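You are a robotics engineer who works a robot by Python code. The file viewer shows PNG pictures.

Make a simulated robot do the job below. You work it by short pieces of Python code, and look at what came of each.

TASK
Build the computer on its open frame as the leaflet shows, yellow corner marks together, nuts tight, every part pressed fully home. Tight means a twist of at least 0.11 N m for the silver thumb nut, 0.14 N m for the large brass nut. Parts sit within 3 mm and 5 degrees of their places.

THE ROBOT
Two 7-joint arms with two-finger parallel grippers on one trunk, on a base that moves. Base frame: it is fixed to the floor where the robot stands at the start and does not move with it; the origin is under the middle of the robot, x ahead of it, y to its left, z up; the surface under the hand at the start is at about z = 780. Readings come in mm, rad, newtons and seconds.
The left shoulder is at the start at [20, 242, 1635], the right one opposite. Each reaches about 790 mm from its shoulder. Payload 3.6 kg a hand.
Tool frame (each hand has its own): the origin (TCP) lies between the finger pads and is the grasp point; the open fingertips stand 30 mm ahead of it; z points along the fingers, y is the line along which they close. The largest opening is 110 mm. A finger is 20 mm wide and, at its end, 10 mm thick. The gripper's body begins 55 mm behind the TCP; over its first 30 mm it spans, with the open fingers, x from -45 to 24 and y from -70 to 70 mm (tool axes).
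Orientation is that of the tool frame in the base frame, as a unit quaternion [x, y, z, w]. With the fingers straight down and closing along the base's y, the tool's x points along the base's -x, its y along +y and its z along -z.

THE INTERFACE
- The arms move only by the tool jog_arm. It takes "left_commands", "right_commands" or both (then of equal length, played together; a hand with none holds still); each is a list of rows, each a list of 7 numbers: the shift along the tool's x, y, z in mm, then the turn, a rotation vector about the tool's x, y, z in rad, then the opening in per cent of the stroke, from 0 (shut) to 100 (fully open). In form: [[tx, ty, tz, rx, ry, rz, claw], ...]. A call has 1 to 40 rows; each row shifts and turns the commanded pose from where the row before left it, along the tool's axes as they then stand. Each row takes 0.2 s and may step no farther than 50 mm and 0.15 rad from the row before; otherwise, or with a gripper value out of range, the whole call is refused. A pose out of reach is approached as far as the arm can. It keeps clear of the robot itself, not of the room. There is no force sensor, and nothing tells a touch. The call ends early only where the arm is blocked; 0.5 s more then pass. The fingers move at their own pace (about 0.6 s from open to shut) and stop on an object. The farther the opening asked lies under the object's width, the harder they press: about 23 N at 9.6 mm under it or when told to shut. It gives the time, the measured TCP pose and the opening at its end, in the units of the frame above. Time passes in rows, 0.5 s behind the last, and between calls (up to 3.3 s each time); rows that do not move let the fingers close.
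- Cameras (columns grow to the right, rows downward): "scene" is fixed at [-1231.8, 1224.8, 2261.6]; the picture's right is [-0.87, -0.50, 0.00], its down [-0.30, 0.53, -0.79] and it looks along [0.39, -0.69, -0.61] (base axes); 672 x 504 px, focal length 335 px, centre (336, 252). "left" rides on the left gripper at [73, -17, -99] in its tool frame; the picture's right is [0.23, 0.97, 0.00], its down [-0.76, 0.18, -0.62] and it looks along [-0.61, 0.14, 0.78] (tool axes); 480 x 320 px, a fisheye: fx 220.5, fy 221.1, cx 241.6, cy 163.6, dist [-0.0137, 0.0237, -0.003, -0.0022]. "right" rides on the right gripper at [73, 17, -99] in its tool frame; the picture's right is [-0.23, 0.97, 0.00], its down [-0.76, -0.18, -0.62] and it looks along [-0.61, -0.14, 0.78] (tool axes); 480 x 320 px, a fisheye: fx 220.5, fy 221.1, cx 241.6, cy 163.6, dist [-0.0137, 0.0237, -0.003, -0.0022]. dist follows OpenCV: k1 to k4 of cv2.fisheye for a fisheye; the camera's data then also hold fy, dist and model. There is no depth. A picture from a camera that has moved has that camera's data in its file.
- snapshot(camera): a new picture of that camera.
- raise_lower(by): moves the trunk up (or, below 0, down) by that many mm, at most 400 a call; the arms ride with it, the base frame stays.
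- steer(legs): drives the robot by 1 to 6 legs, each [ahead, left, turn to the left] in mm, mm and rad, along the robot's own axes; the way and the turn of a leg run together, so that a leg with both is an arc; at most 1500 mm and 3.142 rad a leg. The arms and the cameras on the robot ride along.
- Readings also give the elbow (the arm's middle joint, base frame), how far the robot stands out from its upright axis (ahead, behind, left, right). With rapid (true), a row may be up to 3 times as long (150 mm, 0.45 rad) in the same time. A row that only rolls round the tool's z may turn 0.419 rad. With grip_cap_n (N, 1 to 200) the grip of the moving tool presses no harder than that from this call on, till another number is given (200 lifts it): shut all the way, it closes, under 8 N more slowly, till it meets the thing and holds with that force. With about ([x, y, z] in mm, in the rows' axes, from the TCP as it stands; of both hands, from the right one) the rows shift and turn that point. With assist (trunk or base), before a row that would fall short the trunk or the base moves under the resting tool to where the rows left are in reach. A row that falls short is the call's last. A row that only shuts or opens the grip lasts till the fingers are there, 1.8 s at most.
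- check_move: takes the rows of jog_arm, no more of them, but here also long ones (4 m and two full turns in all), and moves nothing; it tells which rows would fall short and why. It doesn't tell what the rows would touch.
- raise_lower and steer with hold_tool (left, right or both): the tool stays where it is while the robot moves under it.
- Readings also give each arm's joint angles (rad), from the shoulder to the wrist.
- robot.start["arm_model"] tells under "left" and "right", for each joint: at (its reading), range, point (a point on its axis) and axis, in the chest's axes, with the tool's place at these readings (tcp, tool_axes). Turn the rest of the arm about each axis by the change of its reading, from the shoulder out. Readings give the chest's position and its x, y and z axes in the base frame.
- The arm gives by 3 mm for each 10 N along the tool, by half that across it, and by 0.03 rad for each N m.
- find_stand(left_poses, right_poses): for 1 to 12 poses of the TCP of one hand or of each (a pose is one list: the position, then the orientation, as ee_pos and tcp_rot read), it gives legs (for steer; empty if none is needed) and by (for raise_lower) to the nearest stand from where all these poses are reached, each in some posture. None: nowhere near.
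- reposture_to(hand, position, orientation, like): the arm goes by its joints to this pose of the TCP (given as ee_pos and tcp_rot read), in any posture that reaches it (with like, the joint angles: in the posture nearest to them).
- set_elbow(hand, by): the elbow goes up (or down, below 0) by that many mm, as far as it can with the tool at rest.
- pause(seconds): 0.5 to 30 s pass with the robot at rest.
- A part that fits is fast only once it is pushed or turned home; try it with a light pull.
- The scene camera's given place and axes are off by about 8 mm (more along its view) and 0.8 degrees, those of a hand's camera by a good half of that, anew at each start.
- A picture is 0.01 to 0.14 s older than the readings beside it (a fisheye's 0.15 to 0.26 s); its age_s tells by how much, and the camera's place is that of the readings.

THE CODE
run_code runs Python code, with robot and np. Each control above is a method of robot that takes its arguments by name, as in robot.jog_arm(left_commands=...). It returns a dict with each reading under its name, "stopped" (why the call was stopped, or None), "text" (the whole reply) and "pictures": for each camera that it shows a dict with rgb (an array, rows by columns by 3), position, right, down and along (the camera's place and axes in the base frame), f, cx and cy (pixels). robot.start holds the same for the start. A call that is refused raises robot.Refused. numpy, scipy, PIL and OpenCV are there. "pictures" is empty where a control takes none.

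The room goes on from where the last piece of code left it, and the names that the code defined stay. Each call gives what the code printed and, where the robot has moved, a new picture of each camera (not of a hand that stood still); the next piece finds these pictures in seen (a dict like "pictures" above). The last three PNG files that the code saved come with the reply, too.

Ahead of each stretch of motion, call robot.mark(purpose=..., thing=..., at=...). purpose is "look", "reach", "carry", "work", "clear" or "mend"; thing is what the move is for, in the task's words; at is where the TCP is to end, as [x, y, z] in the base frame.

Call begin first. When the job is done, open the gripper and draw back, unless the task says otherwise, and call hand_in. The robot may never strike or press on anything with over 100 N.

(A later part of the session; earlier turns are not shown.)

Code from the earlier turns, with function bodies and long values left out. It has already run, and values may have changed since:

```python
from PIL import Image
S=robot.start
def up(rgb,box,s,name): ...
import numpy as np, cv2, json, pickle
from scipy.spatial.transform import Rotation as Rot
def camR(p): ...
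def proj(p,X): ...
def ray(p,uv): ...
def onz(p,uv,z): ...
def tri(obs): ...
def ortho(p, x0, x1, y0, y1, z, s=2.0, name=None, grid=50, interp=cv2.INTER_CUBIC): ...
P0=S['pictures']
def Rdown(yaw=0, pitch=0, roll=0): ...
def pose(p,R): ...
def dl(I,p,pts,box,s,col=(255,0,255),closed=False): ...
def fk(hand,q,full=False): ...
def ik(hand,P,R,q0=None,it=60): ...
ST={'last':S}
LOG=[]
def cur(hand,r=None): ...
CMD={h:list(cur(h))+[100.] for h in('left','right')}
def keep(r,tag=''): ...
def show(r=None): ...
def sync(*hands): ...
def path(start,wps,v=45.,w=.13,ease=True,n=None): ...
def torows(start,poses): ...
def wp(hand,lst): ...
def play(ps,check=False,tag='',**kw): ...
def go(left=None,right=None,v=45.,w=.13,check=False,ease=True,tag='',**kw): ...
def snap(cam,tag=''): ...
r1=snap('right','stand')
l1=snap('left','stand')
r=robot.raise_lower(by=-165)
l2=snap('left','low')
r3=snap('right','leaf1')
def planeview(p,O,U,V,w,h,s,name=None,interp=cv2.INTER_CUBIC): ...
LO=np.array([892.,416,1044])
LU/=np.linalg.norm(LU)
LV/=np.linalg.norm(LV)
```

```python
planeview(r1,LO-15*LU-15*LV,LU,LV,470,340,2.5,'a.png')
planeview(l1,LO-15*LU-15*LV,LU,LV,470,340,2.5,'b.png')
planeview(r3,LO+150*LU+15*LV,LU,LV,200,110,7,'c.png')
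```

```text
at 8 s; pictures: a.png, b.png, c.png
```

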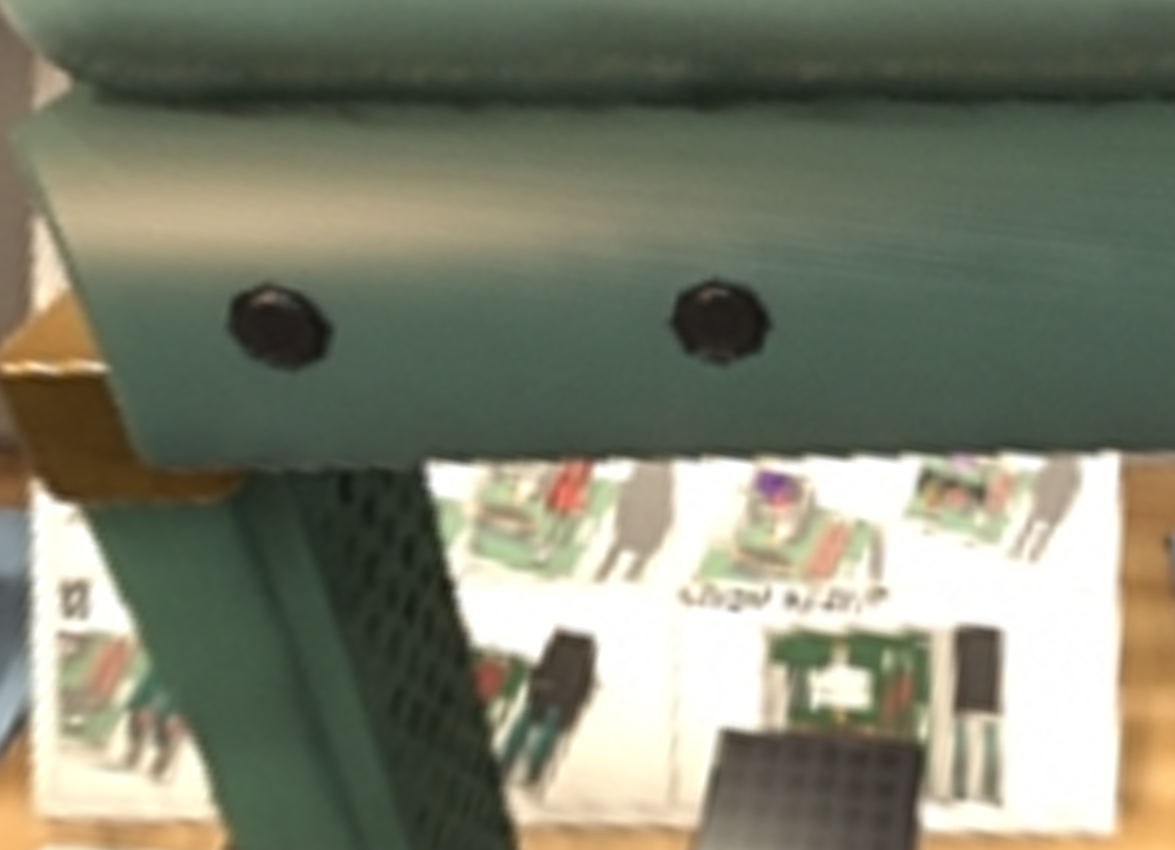

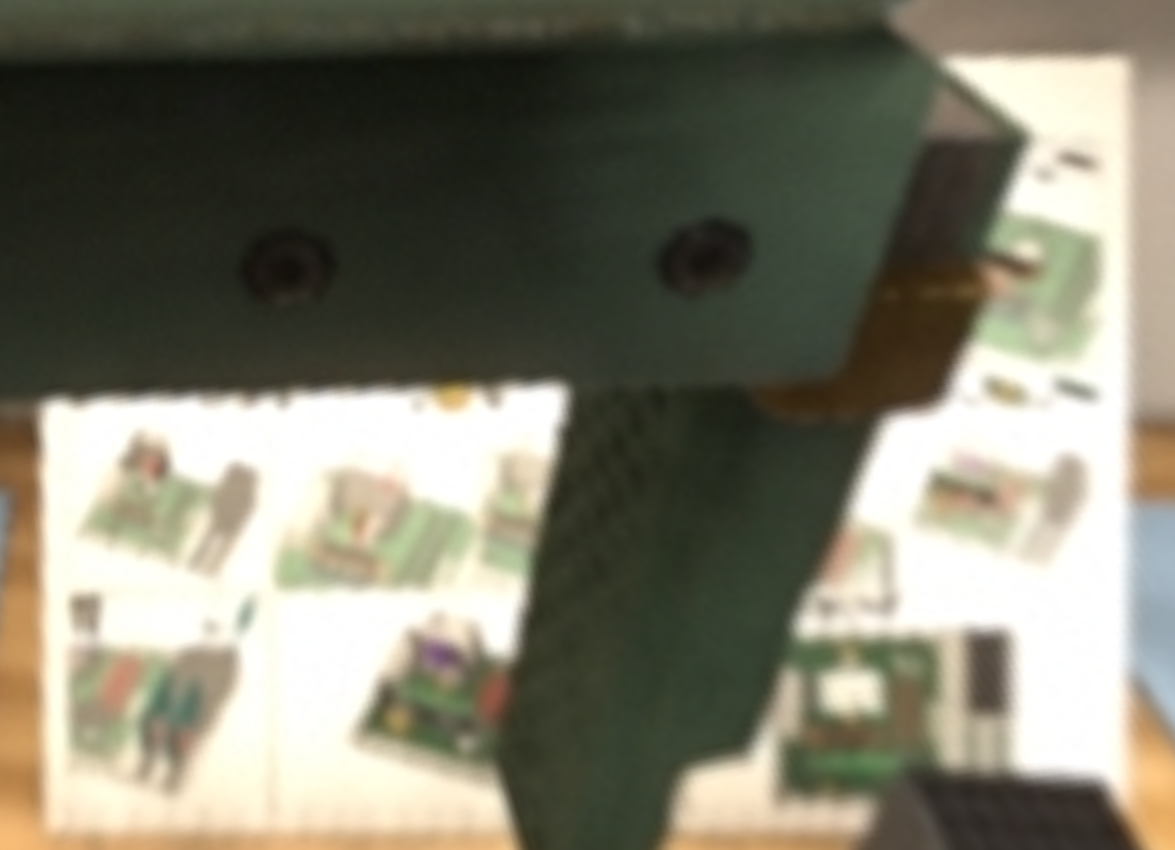

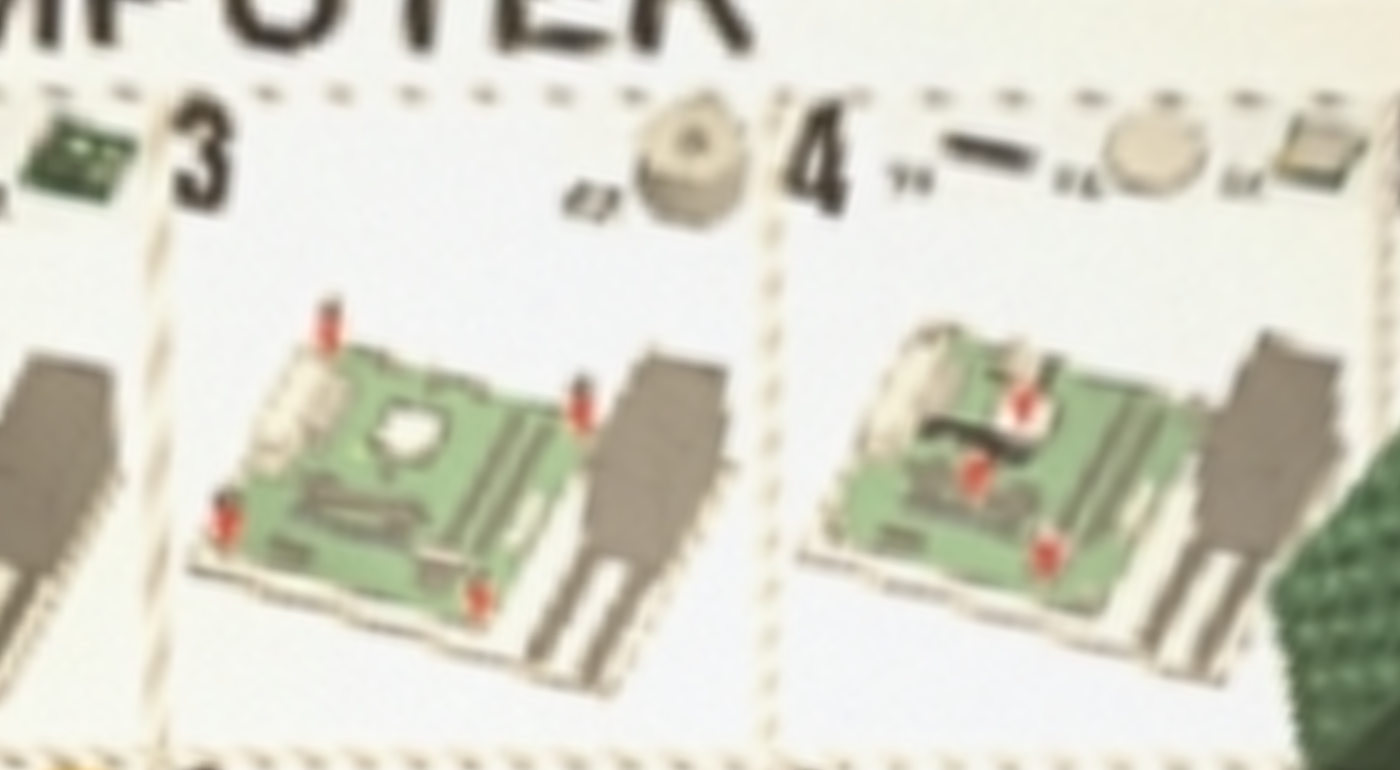

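```python
CAMOFF={'right':np.array([73.,17,-99]),'left':np.array([73.,-17,-99])}
LN=np.cross(LV,LU); LN*=np.sign(LN[2]); print(LN)
def tcp_for_cam(hand,C,R): return np.array(C)-R@CAMOFF[hand]
def tips(P,R,gap=110):
    return np.array([P+R@np.array([sx*10,sy*(gap/2+t),30]) for sx in(-1,1) for sy in(-1,1) for t in(0,10)])
def fakecam(hand,P,R):
    p0=P0[hand]; Rc=cur(hand,S)[1].T@camR(p0); Rw=R@Rc
    p=dict(p0); p['position']=P+R@CAMOFF[hand]; p['right'],p['down'],p['along']=Rw.T; return p
T=LO+345*LU+122*LV
R=Rdown(0,37); P=tcp_for_cam('right',T+185*LN+np.array([0,15,0]),R)
print(P,((tips(P,R)-LO)@LN).min())
fc=fakecam('right',P,R)
for uv in[(260,30),(435,30),(345,30),(260,215),(435,215),(390,75),(300,75)]: print(uv,proj(fc,LO+uv[0]*LU+uv[1]*LV))
robot.mark(purpose='look',thing='leaflet',at=list(P))
go(right=[(P,R)]); show()
r4=snap('right','leaf2')
planeview(r4,LO+170*LU+10*LV,LU,LV,280,230,5,'a.png')
```

```text
[-0.861  0.03   0.509]
[776.614  76.955 997.897] 32.146087984149304
(260, 30) [342.595 187.908]
(435, 30) [168.714 215.39 ]
(345, 30) [255.888 203.943]
(260, 215) [310.972  -9.369]
(435, 215) [125.196  34.981]
(390, 75) [198.029 166.738]
(300, 75) [297.725 149.181]
left [529.4 391.7 994.4] cmd-meas [-0.1 -0.1  0.5] [0. 0. 0.] gap 110.3 q [0.262, -0.028, -0.386, 1.454, 0.787, -2.1, 1.108] elb [262.8, 500.6, 1177.3]
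right [776.1  78.1 996.3] cmd-meas [ 0.514 -1.145  1.597] [-0.14  0.2   0.07] gap 110.1 q [0.84, 0.005, -0.415, 0.389, 0.314, -0.646, 0.449] elb [405.7, 46.3, 1279.9]
base [136.6, 279.3, -0.001] chest [137.2, 278.6, 1471.3] [1.0, -0.0016, -0.0093] stopped None t 9.6
at 10 s; pictures: scene, right, a.png
```

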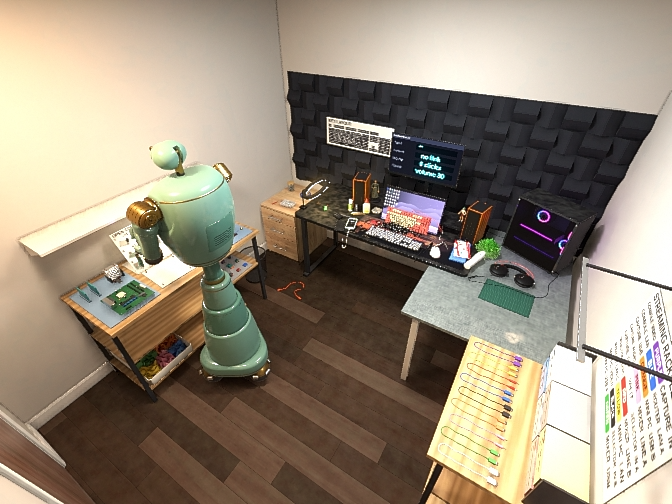

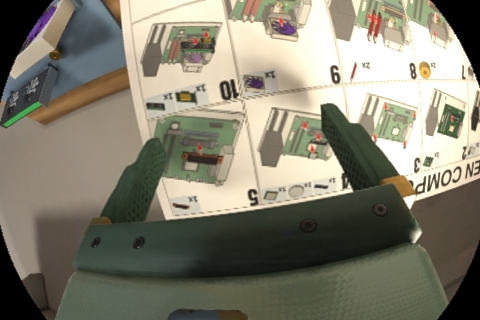

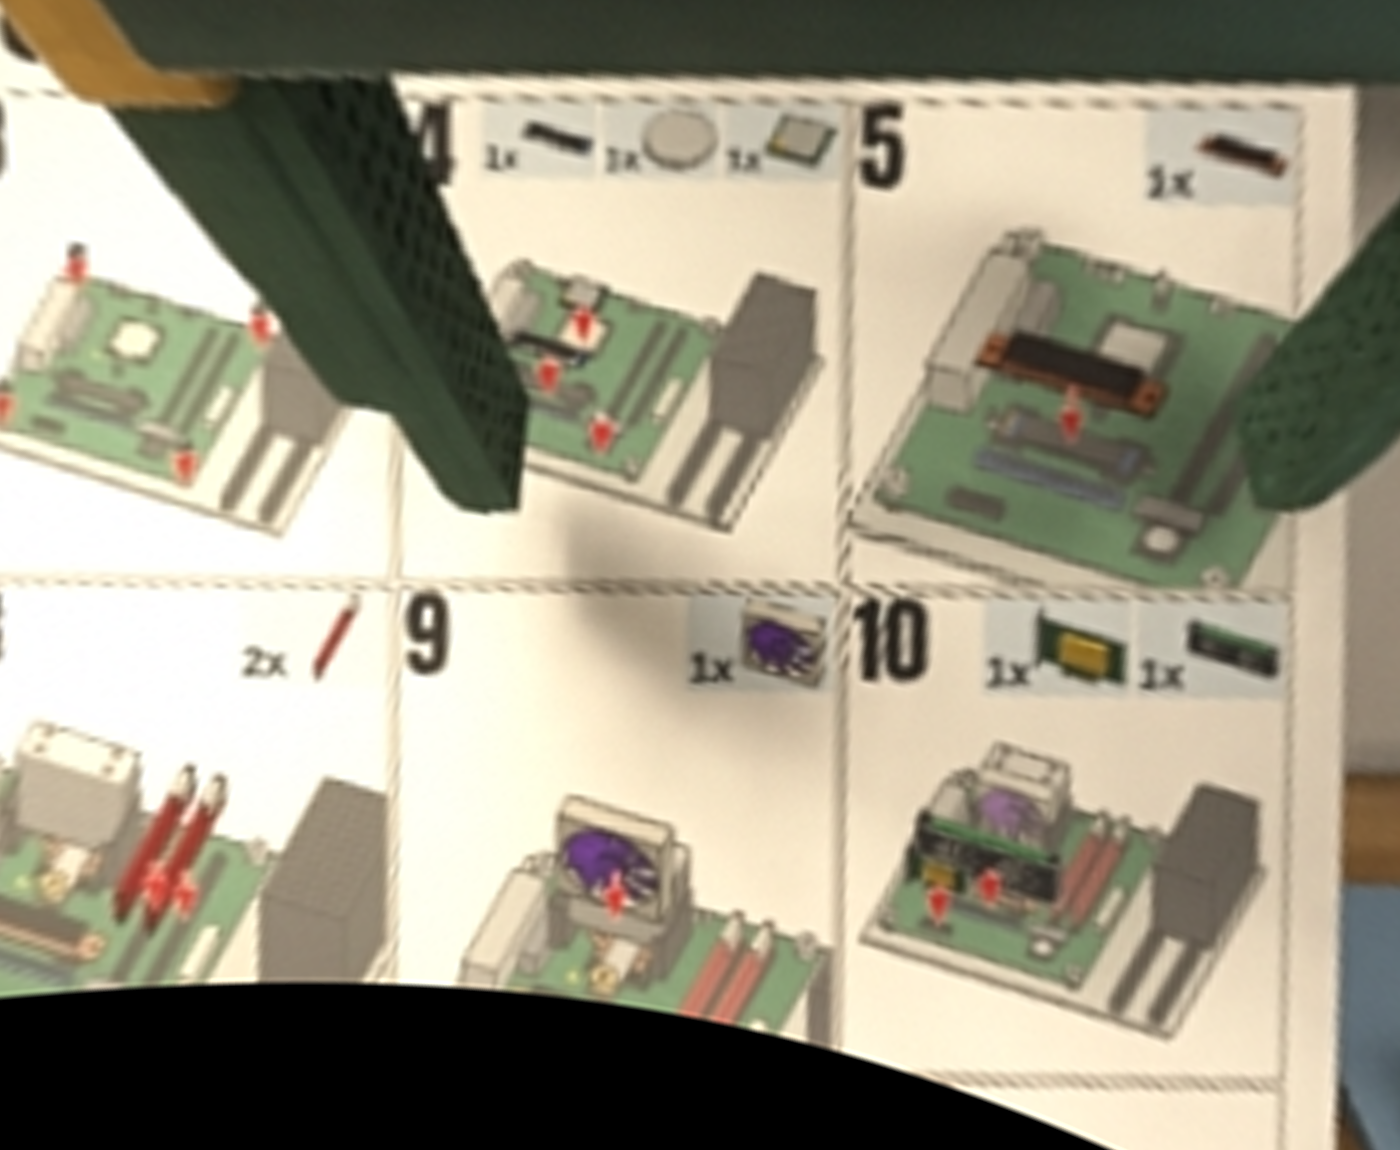

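```python
R=Rdown(0,22); P=tcp_for_cam('right',(622,232,958),R)
print(P,((tips(P,R)-LO)@LN).min(),tips(P,R).min(0))
fc=fakecam('right',P,R)
for uv in[(10,230),(10,305),(90,305),(170,300),(170,220),(295,230),(295,305),(395,230),(395,305)]: print(uv,proj(fc,LO+uv[0]*LU+uv[1]*LV))
go(right=[((745,185,965),Rdown(0,30)),(P,R)],check=True)
```

```text
[726.77  215.    893.555] 27.777916764163454 [728.737 150.    861.993]
(10, 230) [432.711 108.398]
(10, 305) [412.955  41.5  ]
(90, 305) [351.486  40.391]
(170, 300) [272.192  52.051]
(170, 220) [290.33  138.712]
(295, 230) [151.51  152.551]
(295, 305) [144.557  78.257]
(395, 230) [ 81.249 168.86 ]
(395, 305) [ 76.953 105.733]
right hand would fall short: row 3, 4, 5, 6, 7 (row 3: the arm is stretched; short by 34.0 mm and 0.035 rad; the last pose is in reach with the trunk moved by -200.0 mm; with assist the robot looks for a place from which the rows are in reach)
at 10 s; pictures: scene
```

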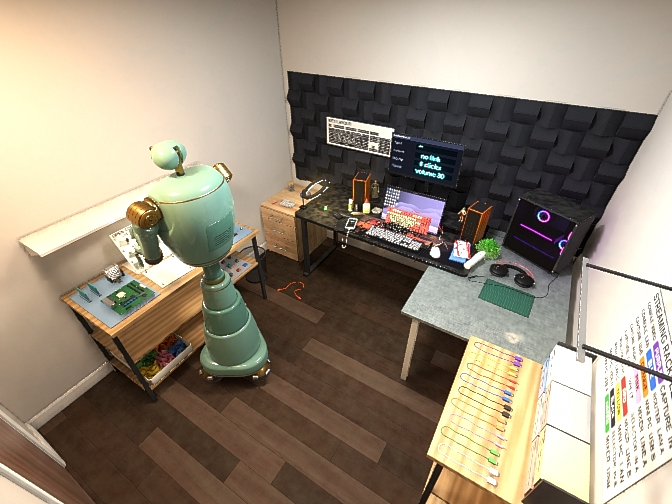

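```python
ortho(l2,420,760,440,800,800,3,'a.png')
ortho(l1,420,900,440,800,800,2.4,'b.png')
ortho(r1,420,900,440,800,800,2.4,'c.png')
```

```text
at 10 s; pictures: a.png, b.png, c.png
```

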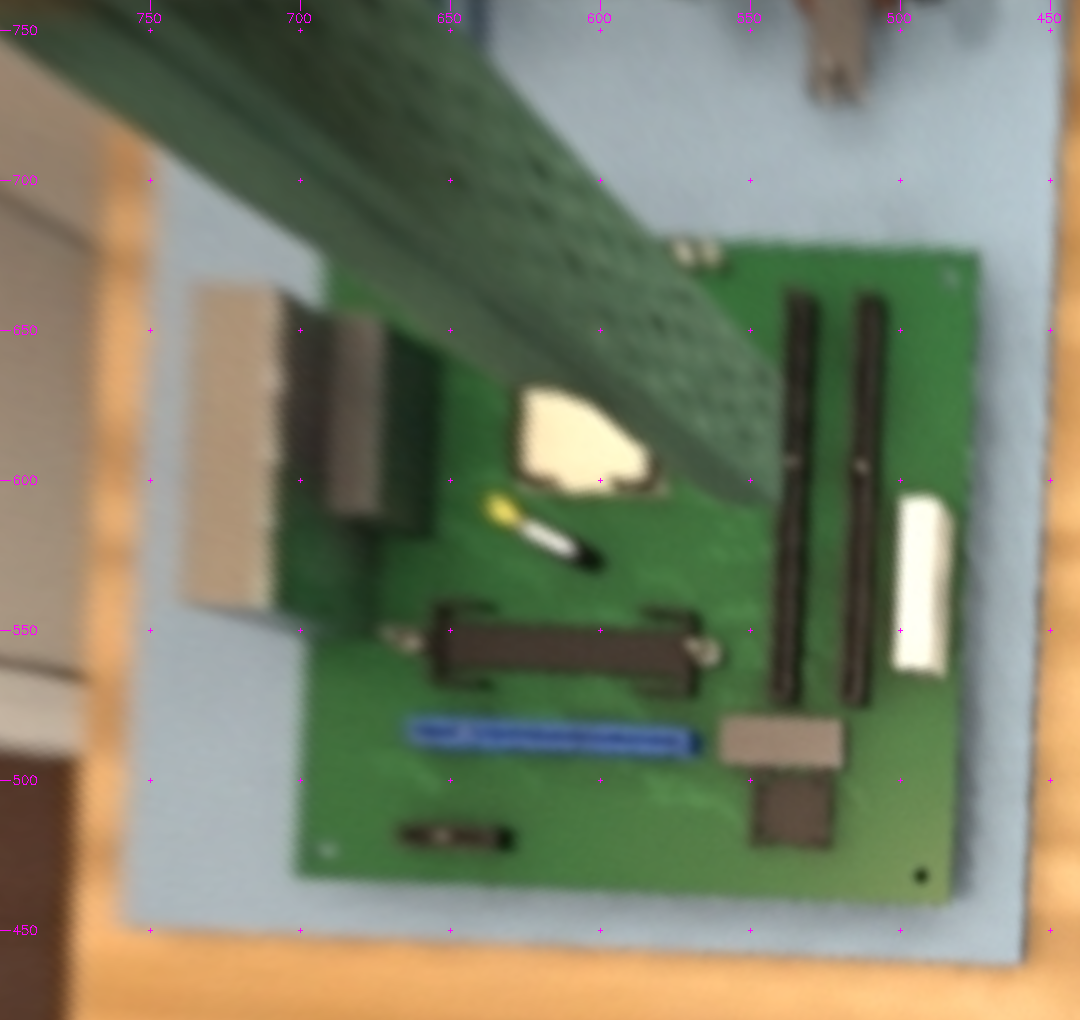

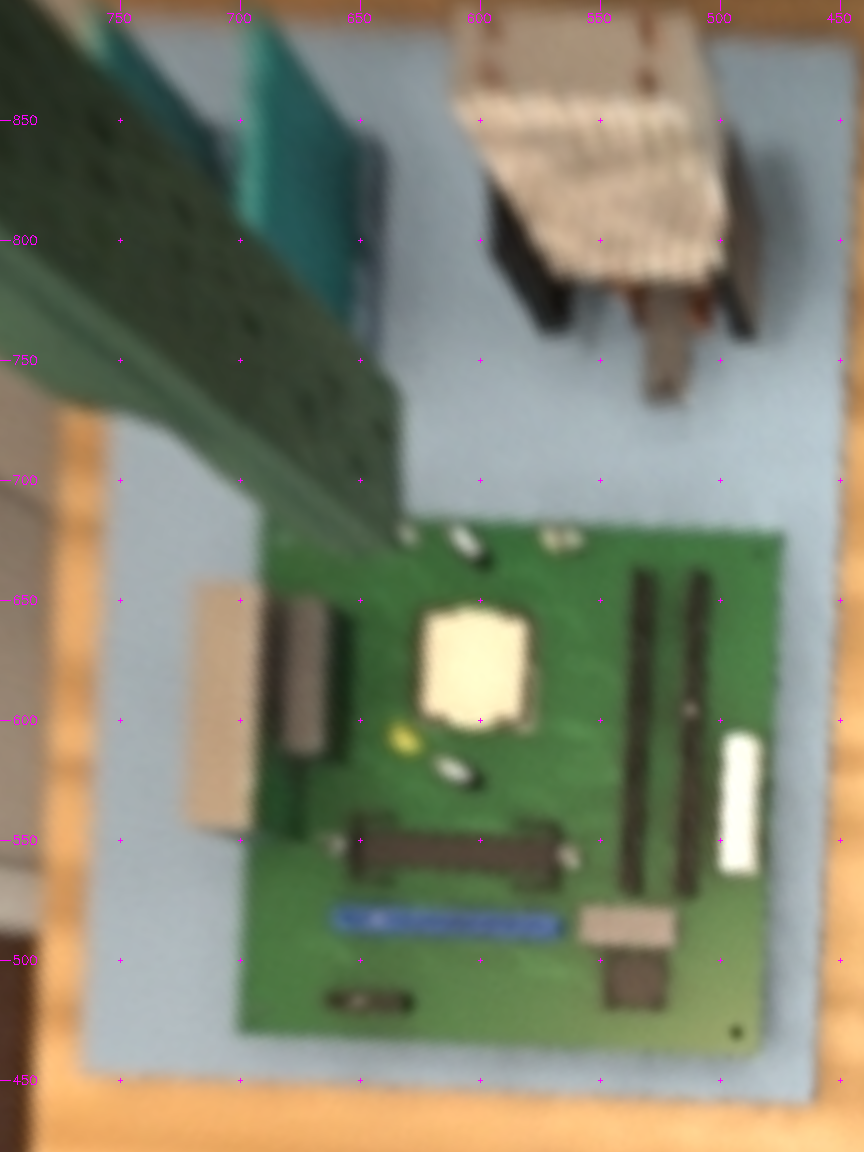

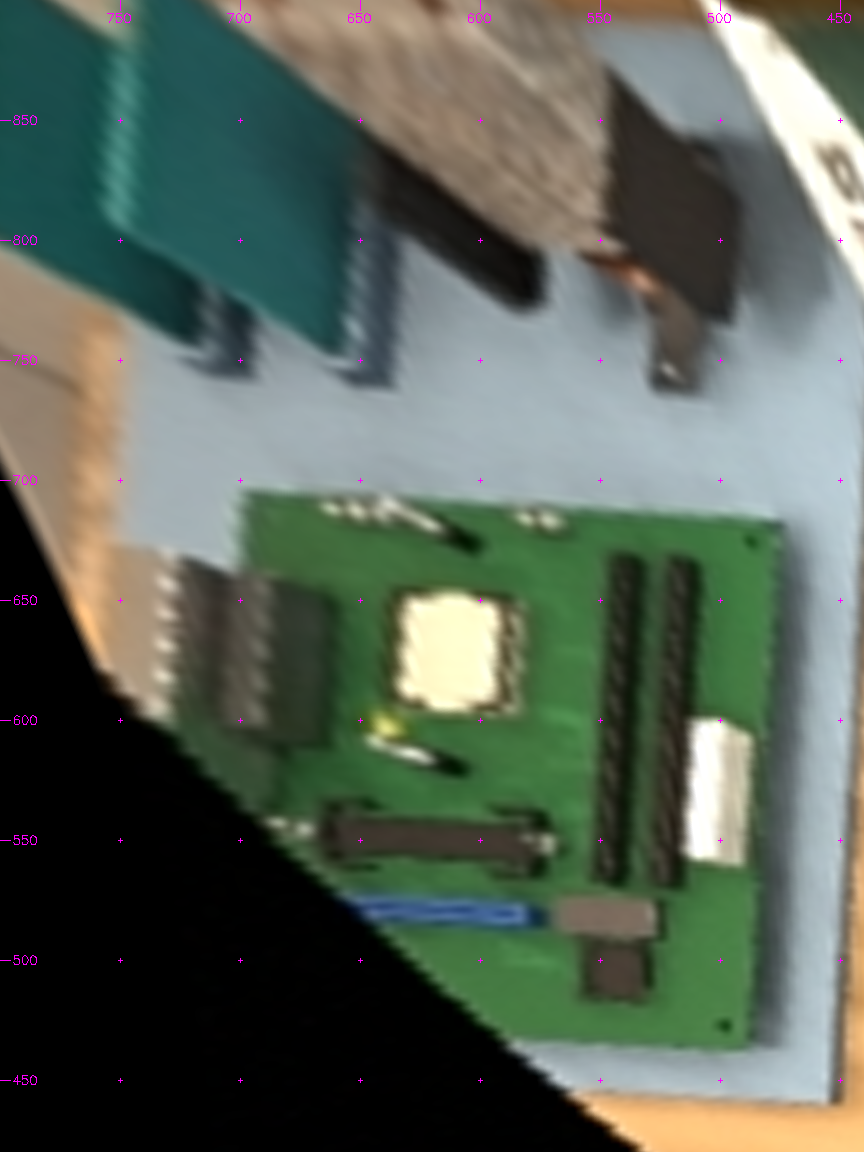

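```python
robot.mark(purpose='reach',thing='motherboard',at=[535,650,930])
go(left=[((535,650,930),Rdown(-2))]); 
l3=snap('left','board1')
r=robot.raise_lower(by=-200,hold_tool='both'); keep(r); show(); sync()
print(r['text'])
```

```text
left [536.7 652.2 931.9] cmd-meas [-1.7 -2.2 -1.9] [-0.11  0.12 -0.05] gap 110.3 q [0.298, 0.658, -0.096, 1.878, 1.766, -2.569, 1.29] elb [266.0, 710.1, 1030.5]
right [776.3  79.4 998.1] cmd-meas [ 0.314 -2.445 -0.203] [-0.04  0.2   0.11] gap 110.1 q [0.75, 0.073, -0.232, 1.417, 0.595, -1.7, 0.74] elb [398.4, 22.5, 1042.1]
base [136.6, 279.3, -0.001] chest [163.7, 279.8, 1270.1] [0.9965, -0.0016, -0.0837] stopped None t 15.0
clock: 15.0
left_ee_pos: [536.7, 652.2, 931.9]
left_tcp_rot: [0.017, 1.0, 0.001, 0.001]
left_finger_gap: 110.3
left_joint angles: [0.298, 0.658, -0.096, 1.878, 1.766, -2.569, 1.29]
left_elbow: [266.0, 710.1, 1030.5]
right_ee_pos: [776.3, 79.4, 998.1]
right_tcp_rot: [0.001, 0.948, 0.0, 0.319]
right_finger_gap: 110.1
right_joint angles: [0.75, 0.073, -0.232, 1.417, 0.595, -1.7, 0.74]
right_elbow: [398.4, 22.5, 1042.1]
trunk travel left (down, up): [-384.0, 379.0]
robot x, y, heading: [136.6, 279.3, -0.001]
stands out: [669.0, 320.0, 503.0, 315.0]
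chest position: [163.7, 279.8, 1270.1]
chest axes: [[0.9965, -0.0016, -0.0837], [0.0016, 1.0, -0.0002], [0.0837, 0.0, 0.9965]]
at 15 s; pictures: scene, left
```

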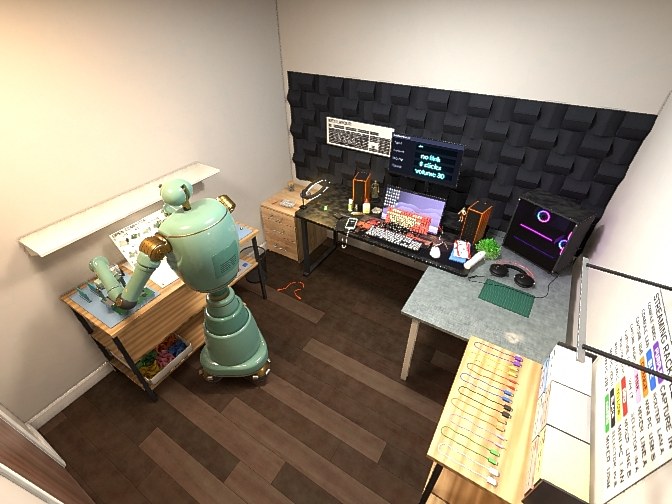

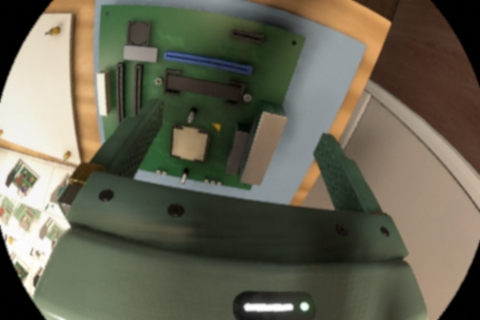

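```python
l4=snap('left','board2')
R=Rdown(0,22); P=tcp_for_cam('right',(622,236,958),R)
robot.mark(purpose='look',thing='leaflet',at=list(P))
go(right=[((742,190,955),Rdown(0,29)),(P,R)]); show()
r5=snap('right','leaf3')
planeview(r5,LO-5*LU+125*LV,LU,LV,240,190,6,'a.png')
planeview(r5,LO+200*LU+125*LV,LU,LV,240,190,6,'b.png')
```

```text
left [536.9 652.  930.7] cmd-meas [-0.2  0.2  1.2] [ 0.11 -0.12 -0.  ] gap 110.3 q [0.298, 0.654, -0.096, 1.874, 1.765, -2.569, 1.288] elb [266.0, 710.1, 1030.5]
right [726.1 220.4 891.8] cmd-meas [ 0.67  -1.4    1.755] [-0.22  0.01 -0.04] gap 110.1 q [0.731, -0.187, -0.361, 1.094, 0.44, -1.689, 0.923] elb [392.1, 106.2, 1041.3]
base [136.6, 279.3, -0.001] chest [163.4, 279.8, 1270.1] [0.9965, -0.0016, -0.0834] stopped None t 16.8
at 17 s; pictures: scene, right, a.png, b.png
```

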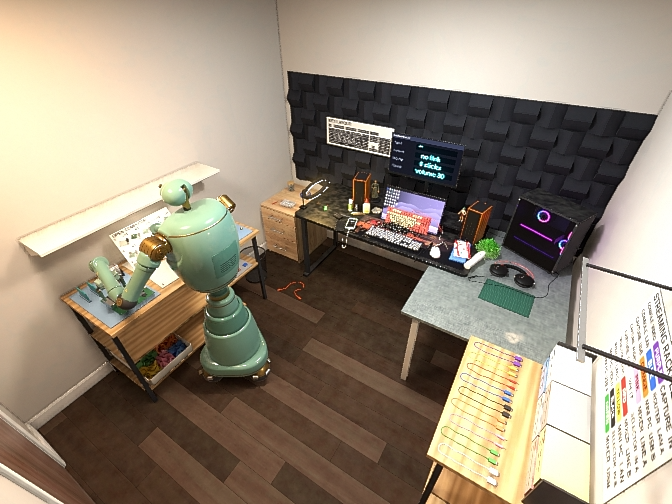

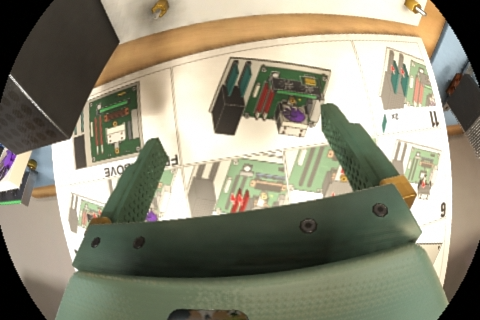

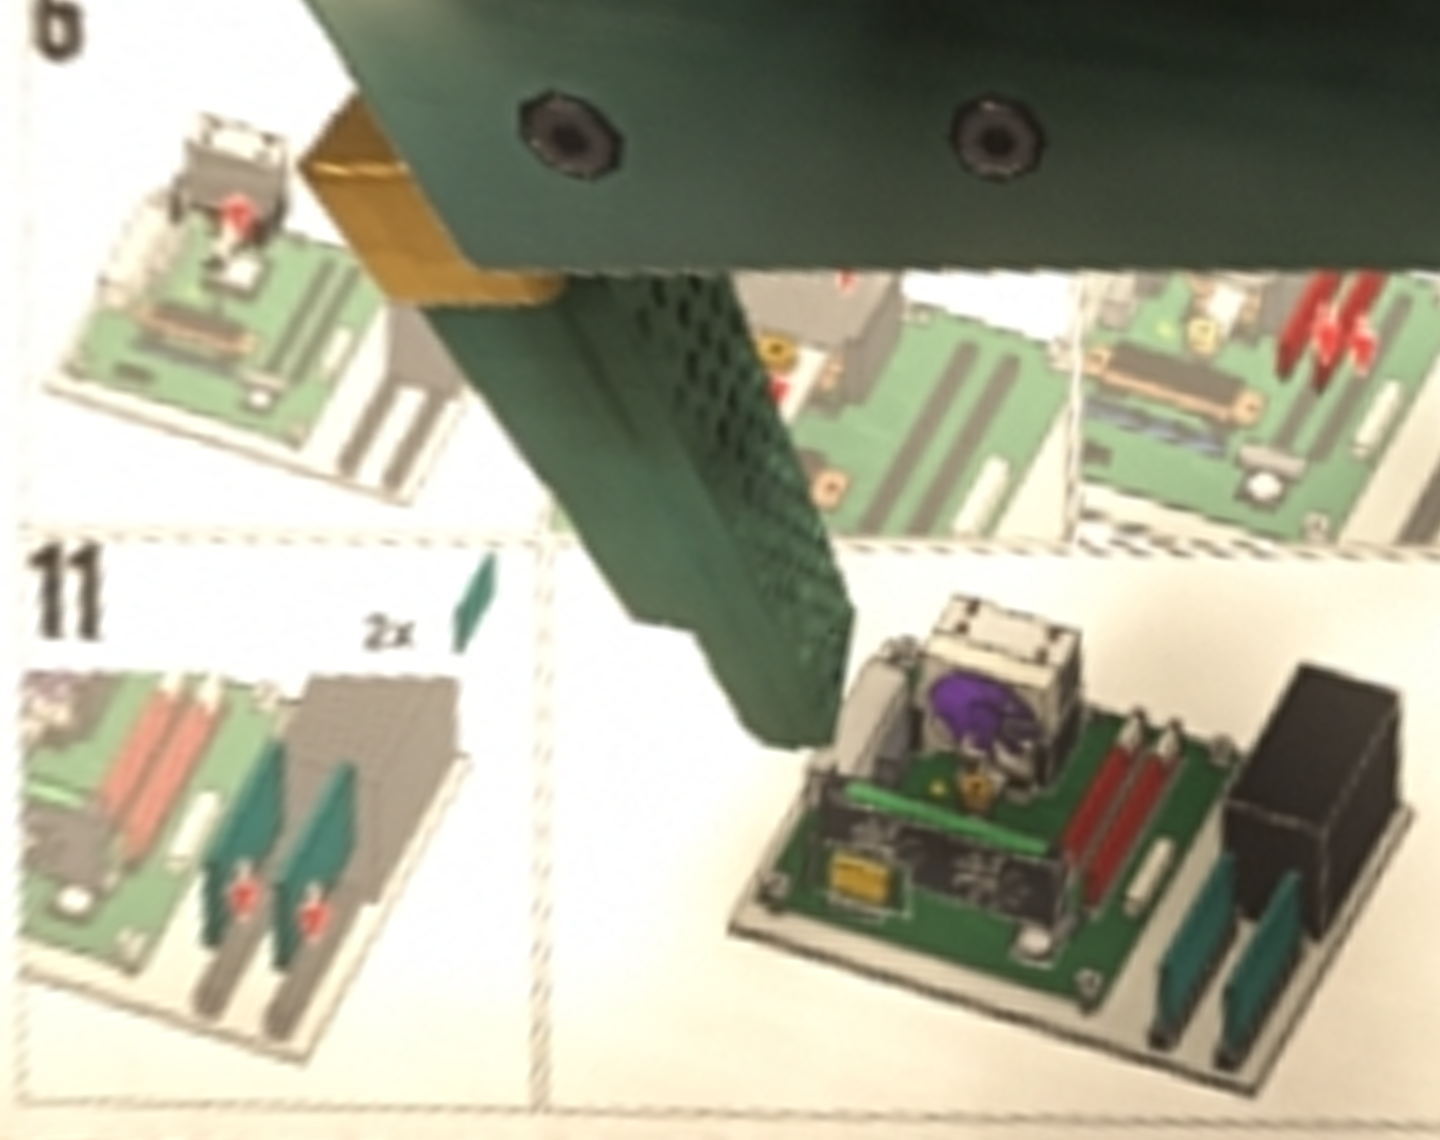

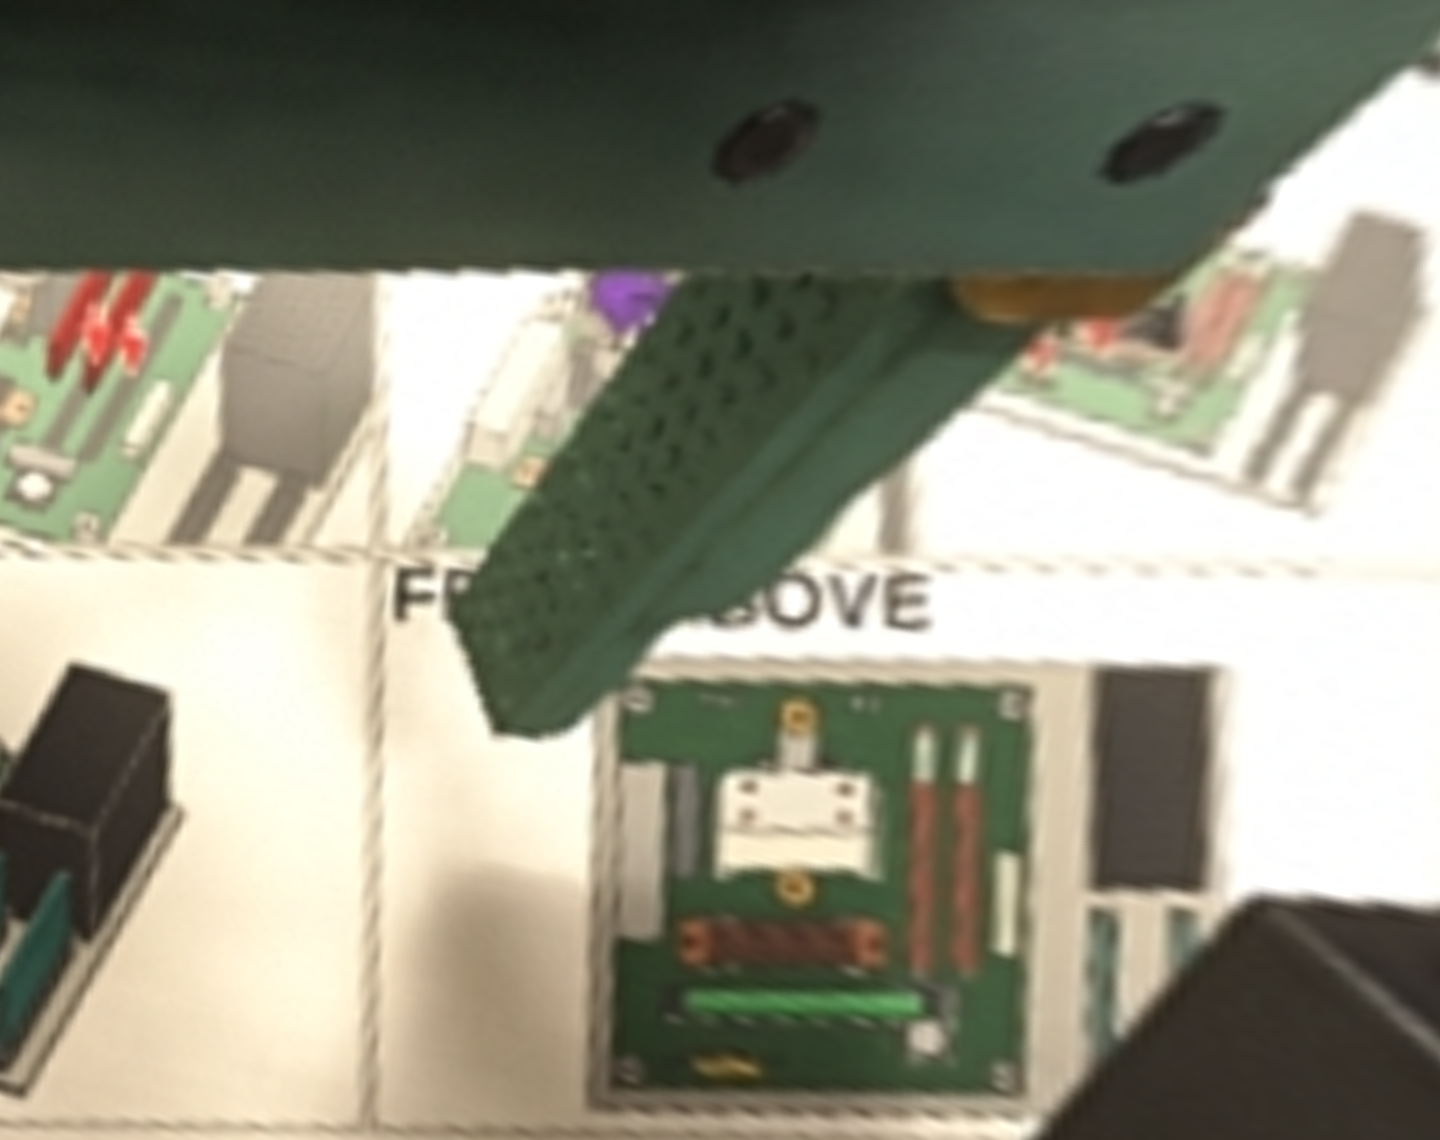

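```python
for p in LOG:
    off=p['Rt'].T@(p['position']-p['tcp']); Rc=p['Rt'].T@camR(p)
    print(p['id'],p['cam'],p['tag'],off.round(2),Rot.from_matrix(Rc).as_rotvec().round(4),p['position'])
up(r5['rgb'],(60,70,430,260),4,'a.png')
up(l4['rgb'],(50,70,420,260),4,'b.png')
a=snap('right','leaf3b'); print(np.abs(a['rgb'].astype(int)-r5['rgb']).mean(), a['position'],r5['position'])
```

```text
0 right start [ 74.    17.4  -99.44] [-0.48  -0.602  1.724] [ 284.3 -186.6 1214. ]
1 left start [ 72.97 -15.95 -98.8 ] [-0.568 -0.451  1.287] [ 323.2   97.1 1257.7]
2 right stand [ 74.83  15.95 -98.53] [-0.478 -0.602  1.722] [ 418.    93.4 1214.1]
3 left stand [ 72.16 -17.14 -97.46] [-0.568 -0.453  1.288] [ 457.9  376.2 1257.2]
4 right low [ 73.64  18.46 -97.84] [-0.48  -0.6    1.724] [ 418.1   92.2 1048.5]
5 left low [ 72.47 -16.74 -97.7 ] [-0.568 -0.448  1.288] [ 456.8  375.  1092.6]
6 right leaf1 [ 74.67  17.35 -98.42] [-0.477 -0.604  1.723] [ 593.   209.  1025.2]
7 right leaf2 [ 73.96  17.04 -99.76] [-0.478 -0.604  1.725] [ 656.9   95.2 1031.1]
8 left board1 [ 71.95 -16.26 -97.84] [-0.567 -0.45   1.29 ] [ 462.7  638.9 1028.8]
9 left board2 [ 73.45 -17.52 -96.58] [-0.566 -0.45   1.286] [ 462.5  637.  1028.3]
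10 right leaf3 [ 74.87  16.33 -98.91] [-0.475 -0.601  1.725] [619.6 236.4 955.5]
4.978891059027778 [619.6 236.4 955.5] [619.6 236.4 955.5]
at 17 s; pictures: a.png, b.png
```

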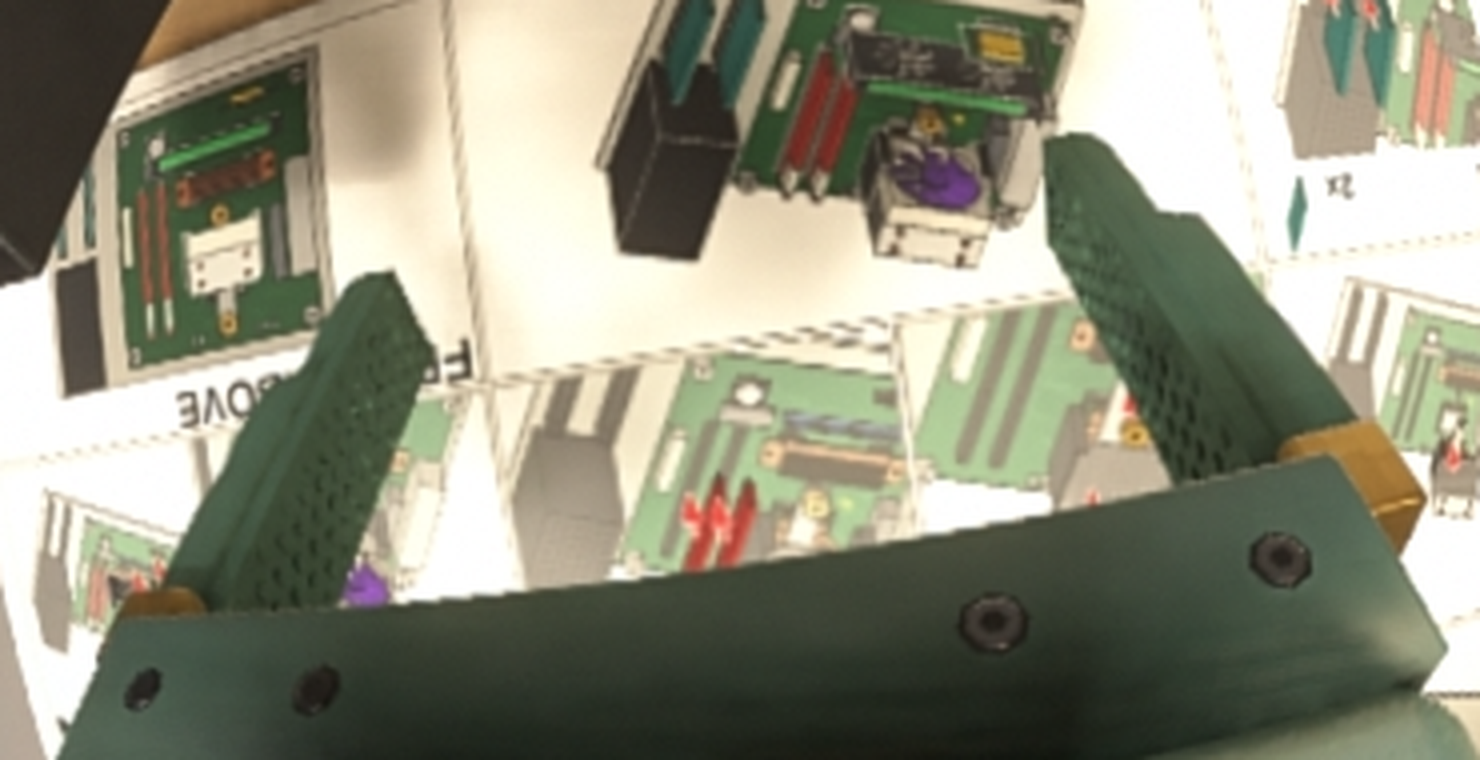

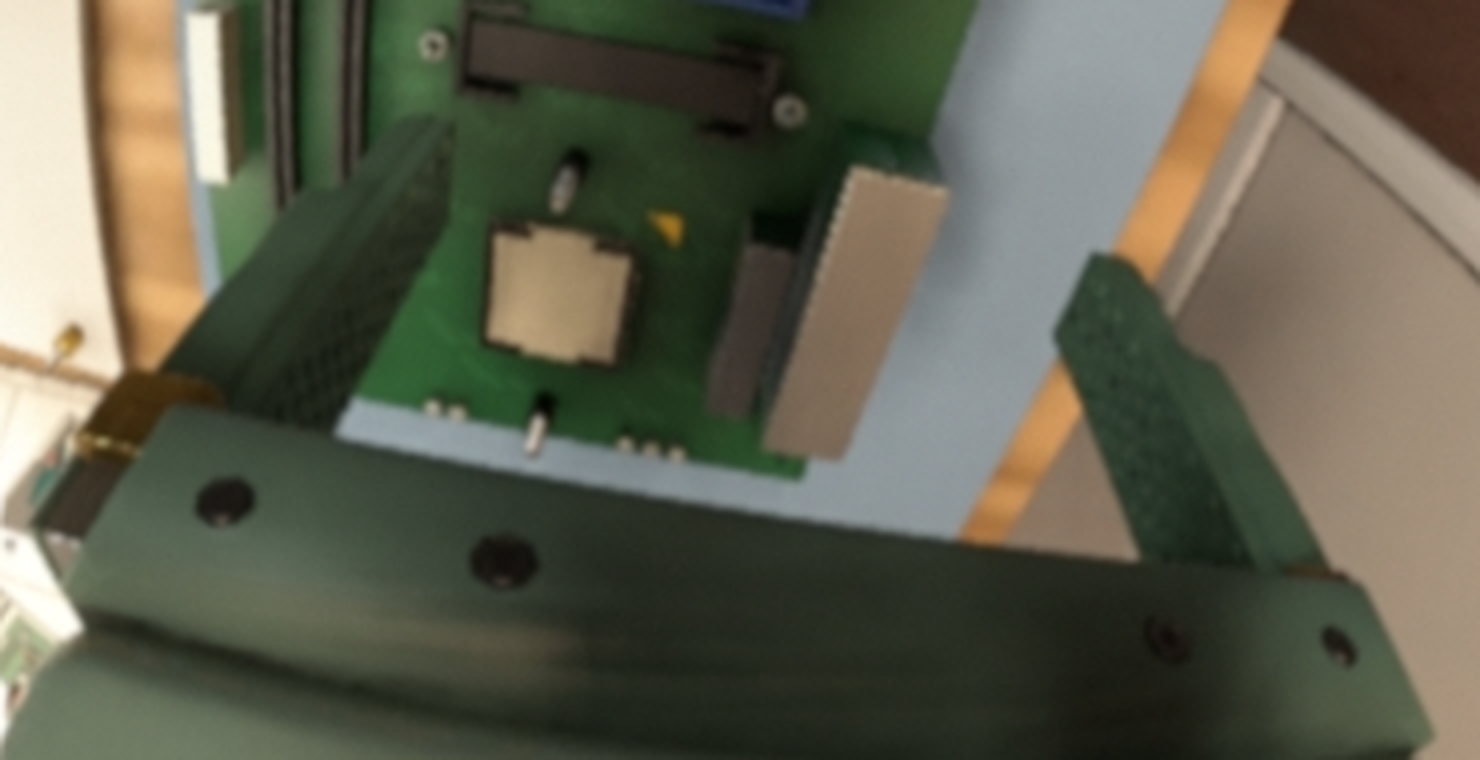

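```python
NOM={}
for h in('left','right'):
    ps=[p for p in LOG if p['cam']==h]
    NOM[h]=(np.mean([p['Rt'].T@(p['position']-p['tcp']) for p in ps],0),Rot.from_matrix([p['Rt'].T@camR(p) for p in ps]).mean().as_matrix())
    print(h,NOM[h])
def toolcam(h,rgb=None,d=np.zeros(6)):
    p={k:P0[h][k] for k in('f','fy','cx','cy','dist','model')}
    Rc=Rot.from_rotvec(d[3:]).as_matrix()@NOM[h][1]
    p['position']=NOM[h][0]+d[:3]; p['right'],p['down'],p['along']=Rc.T; p['rgb']=rgb; return p
def avg(cam,n=6):
    return np.mean([robot.snapshot(camera=cam)['pictures'][cam]['rgb'].astype(float) for _ in range(n)],0)
def crop(rgb,box,s,gamma=1.):
    a=np.clip(rgb,0,255)
    if gamma!=1: a=255*(a/255.)**gamma
    a=a[box[1]:box[3],box[0]:box[2]].astype(np.float32)
    return np.ascontiguousarray(np.clip(cv2.resize(a,None,fx=s,fy=s,interpolation=cv2.INTER_CUBIC),0,255).astype(np.uint8))
Ar=avg('right'); Al=avg('left')
def fingerlines(g):
    L=[]
    for sy in(-1,1):
        L+= [[(-10,sy*g/2,-40),(-10,sy*g/2,30),(10,sy*g/2,30),(10,sy*g/2,-40)],[(10,sy*g/2,30),(10,sy*(g/2+10),30),(10,sy*(g/2+10),10)]]
    return L
def dense(pts,n=12):
    pts=np.array(pts,float); return np.vstack([np.linspace(a,b,n) for a,b in zip(pts[:-1],pts[1:])])
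def dl(I,p,pts,box,s,col=(255,0,255)):
    uv=(proj(p,dense(pts))+.5-np.array(box[:2]))*s-.5
    cv2.polylines(I,[np.round(uv*16).astype(np.int32)],False,col,1,cv2.LINE_AA,4)
for h,A,n in(('right',Ar,'a.png'),('left',Al,'b.png')):
    box=(70,85,420,255); s=4
    I=crop(A,box,s,.6)
    for L in fingerlines(110): dl(I,toolcam(h),L,box,s)
    Image.fromarray(I).save(n)
```

```text
left (array([ 72.599, -16.722, -97.675]), array([[ 0.227, -0.762, -0.607],
       [ 0.974,  0.178,  0.141],
       [ 0.   , -0.623,  0.782]]))
right (array([ 74.406,  16.98 , -98.829]), array([[-0.227, -0.762, -0.606],
       [ 0.974, -0.178, -0.142],
       [-0.   , -0.622,  0.783]]))
at 17 s; pictures: a.png, b.png
```

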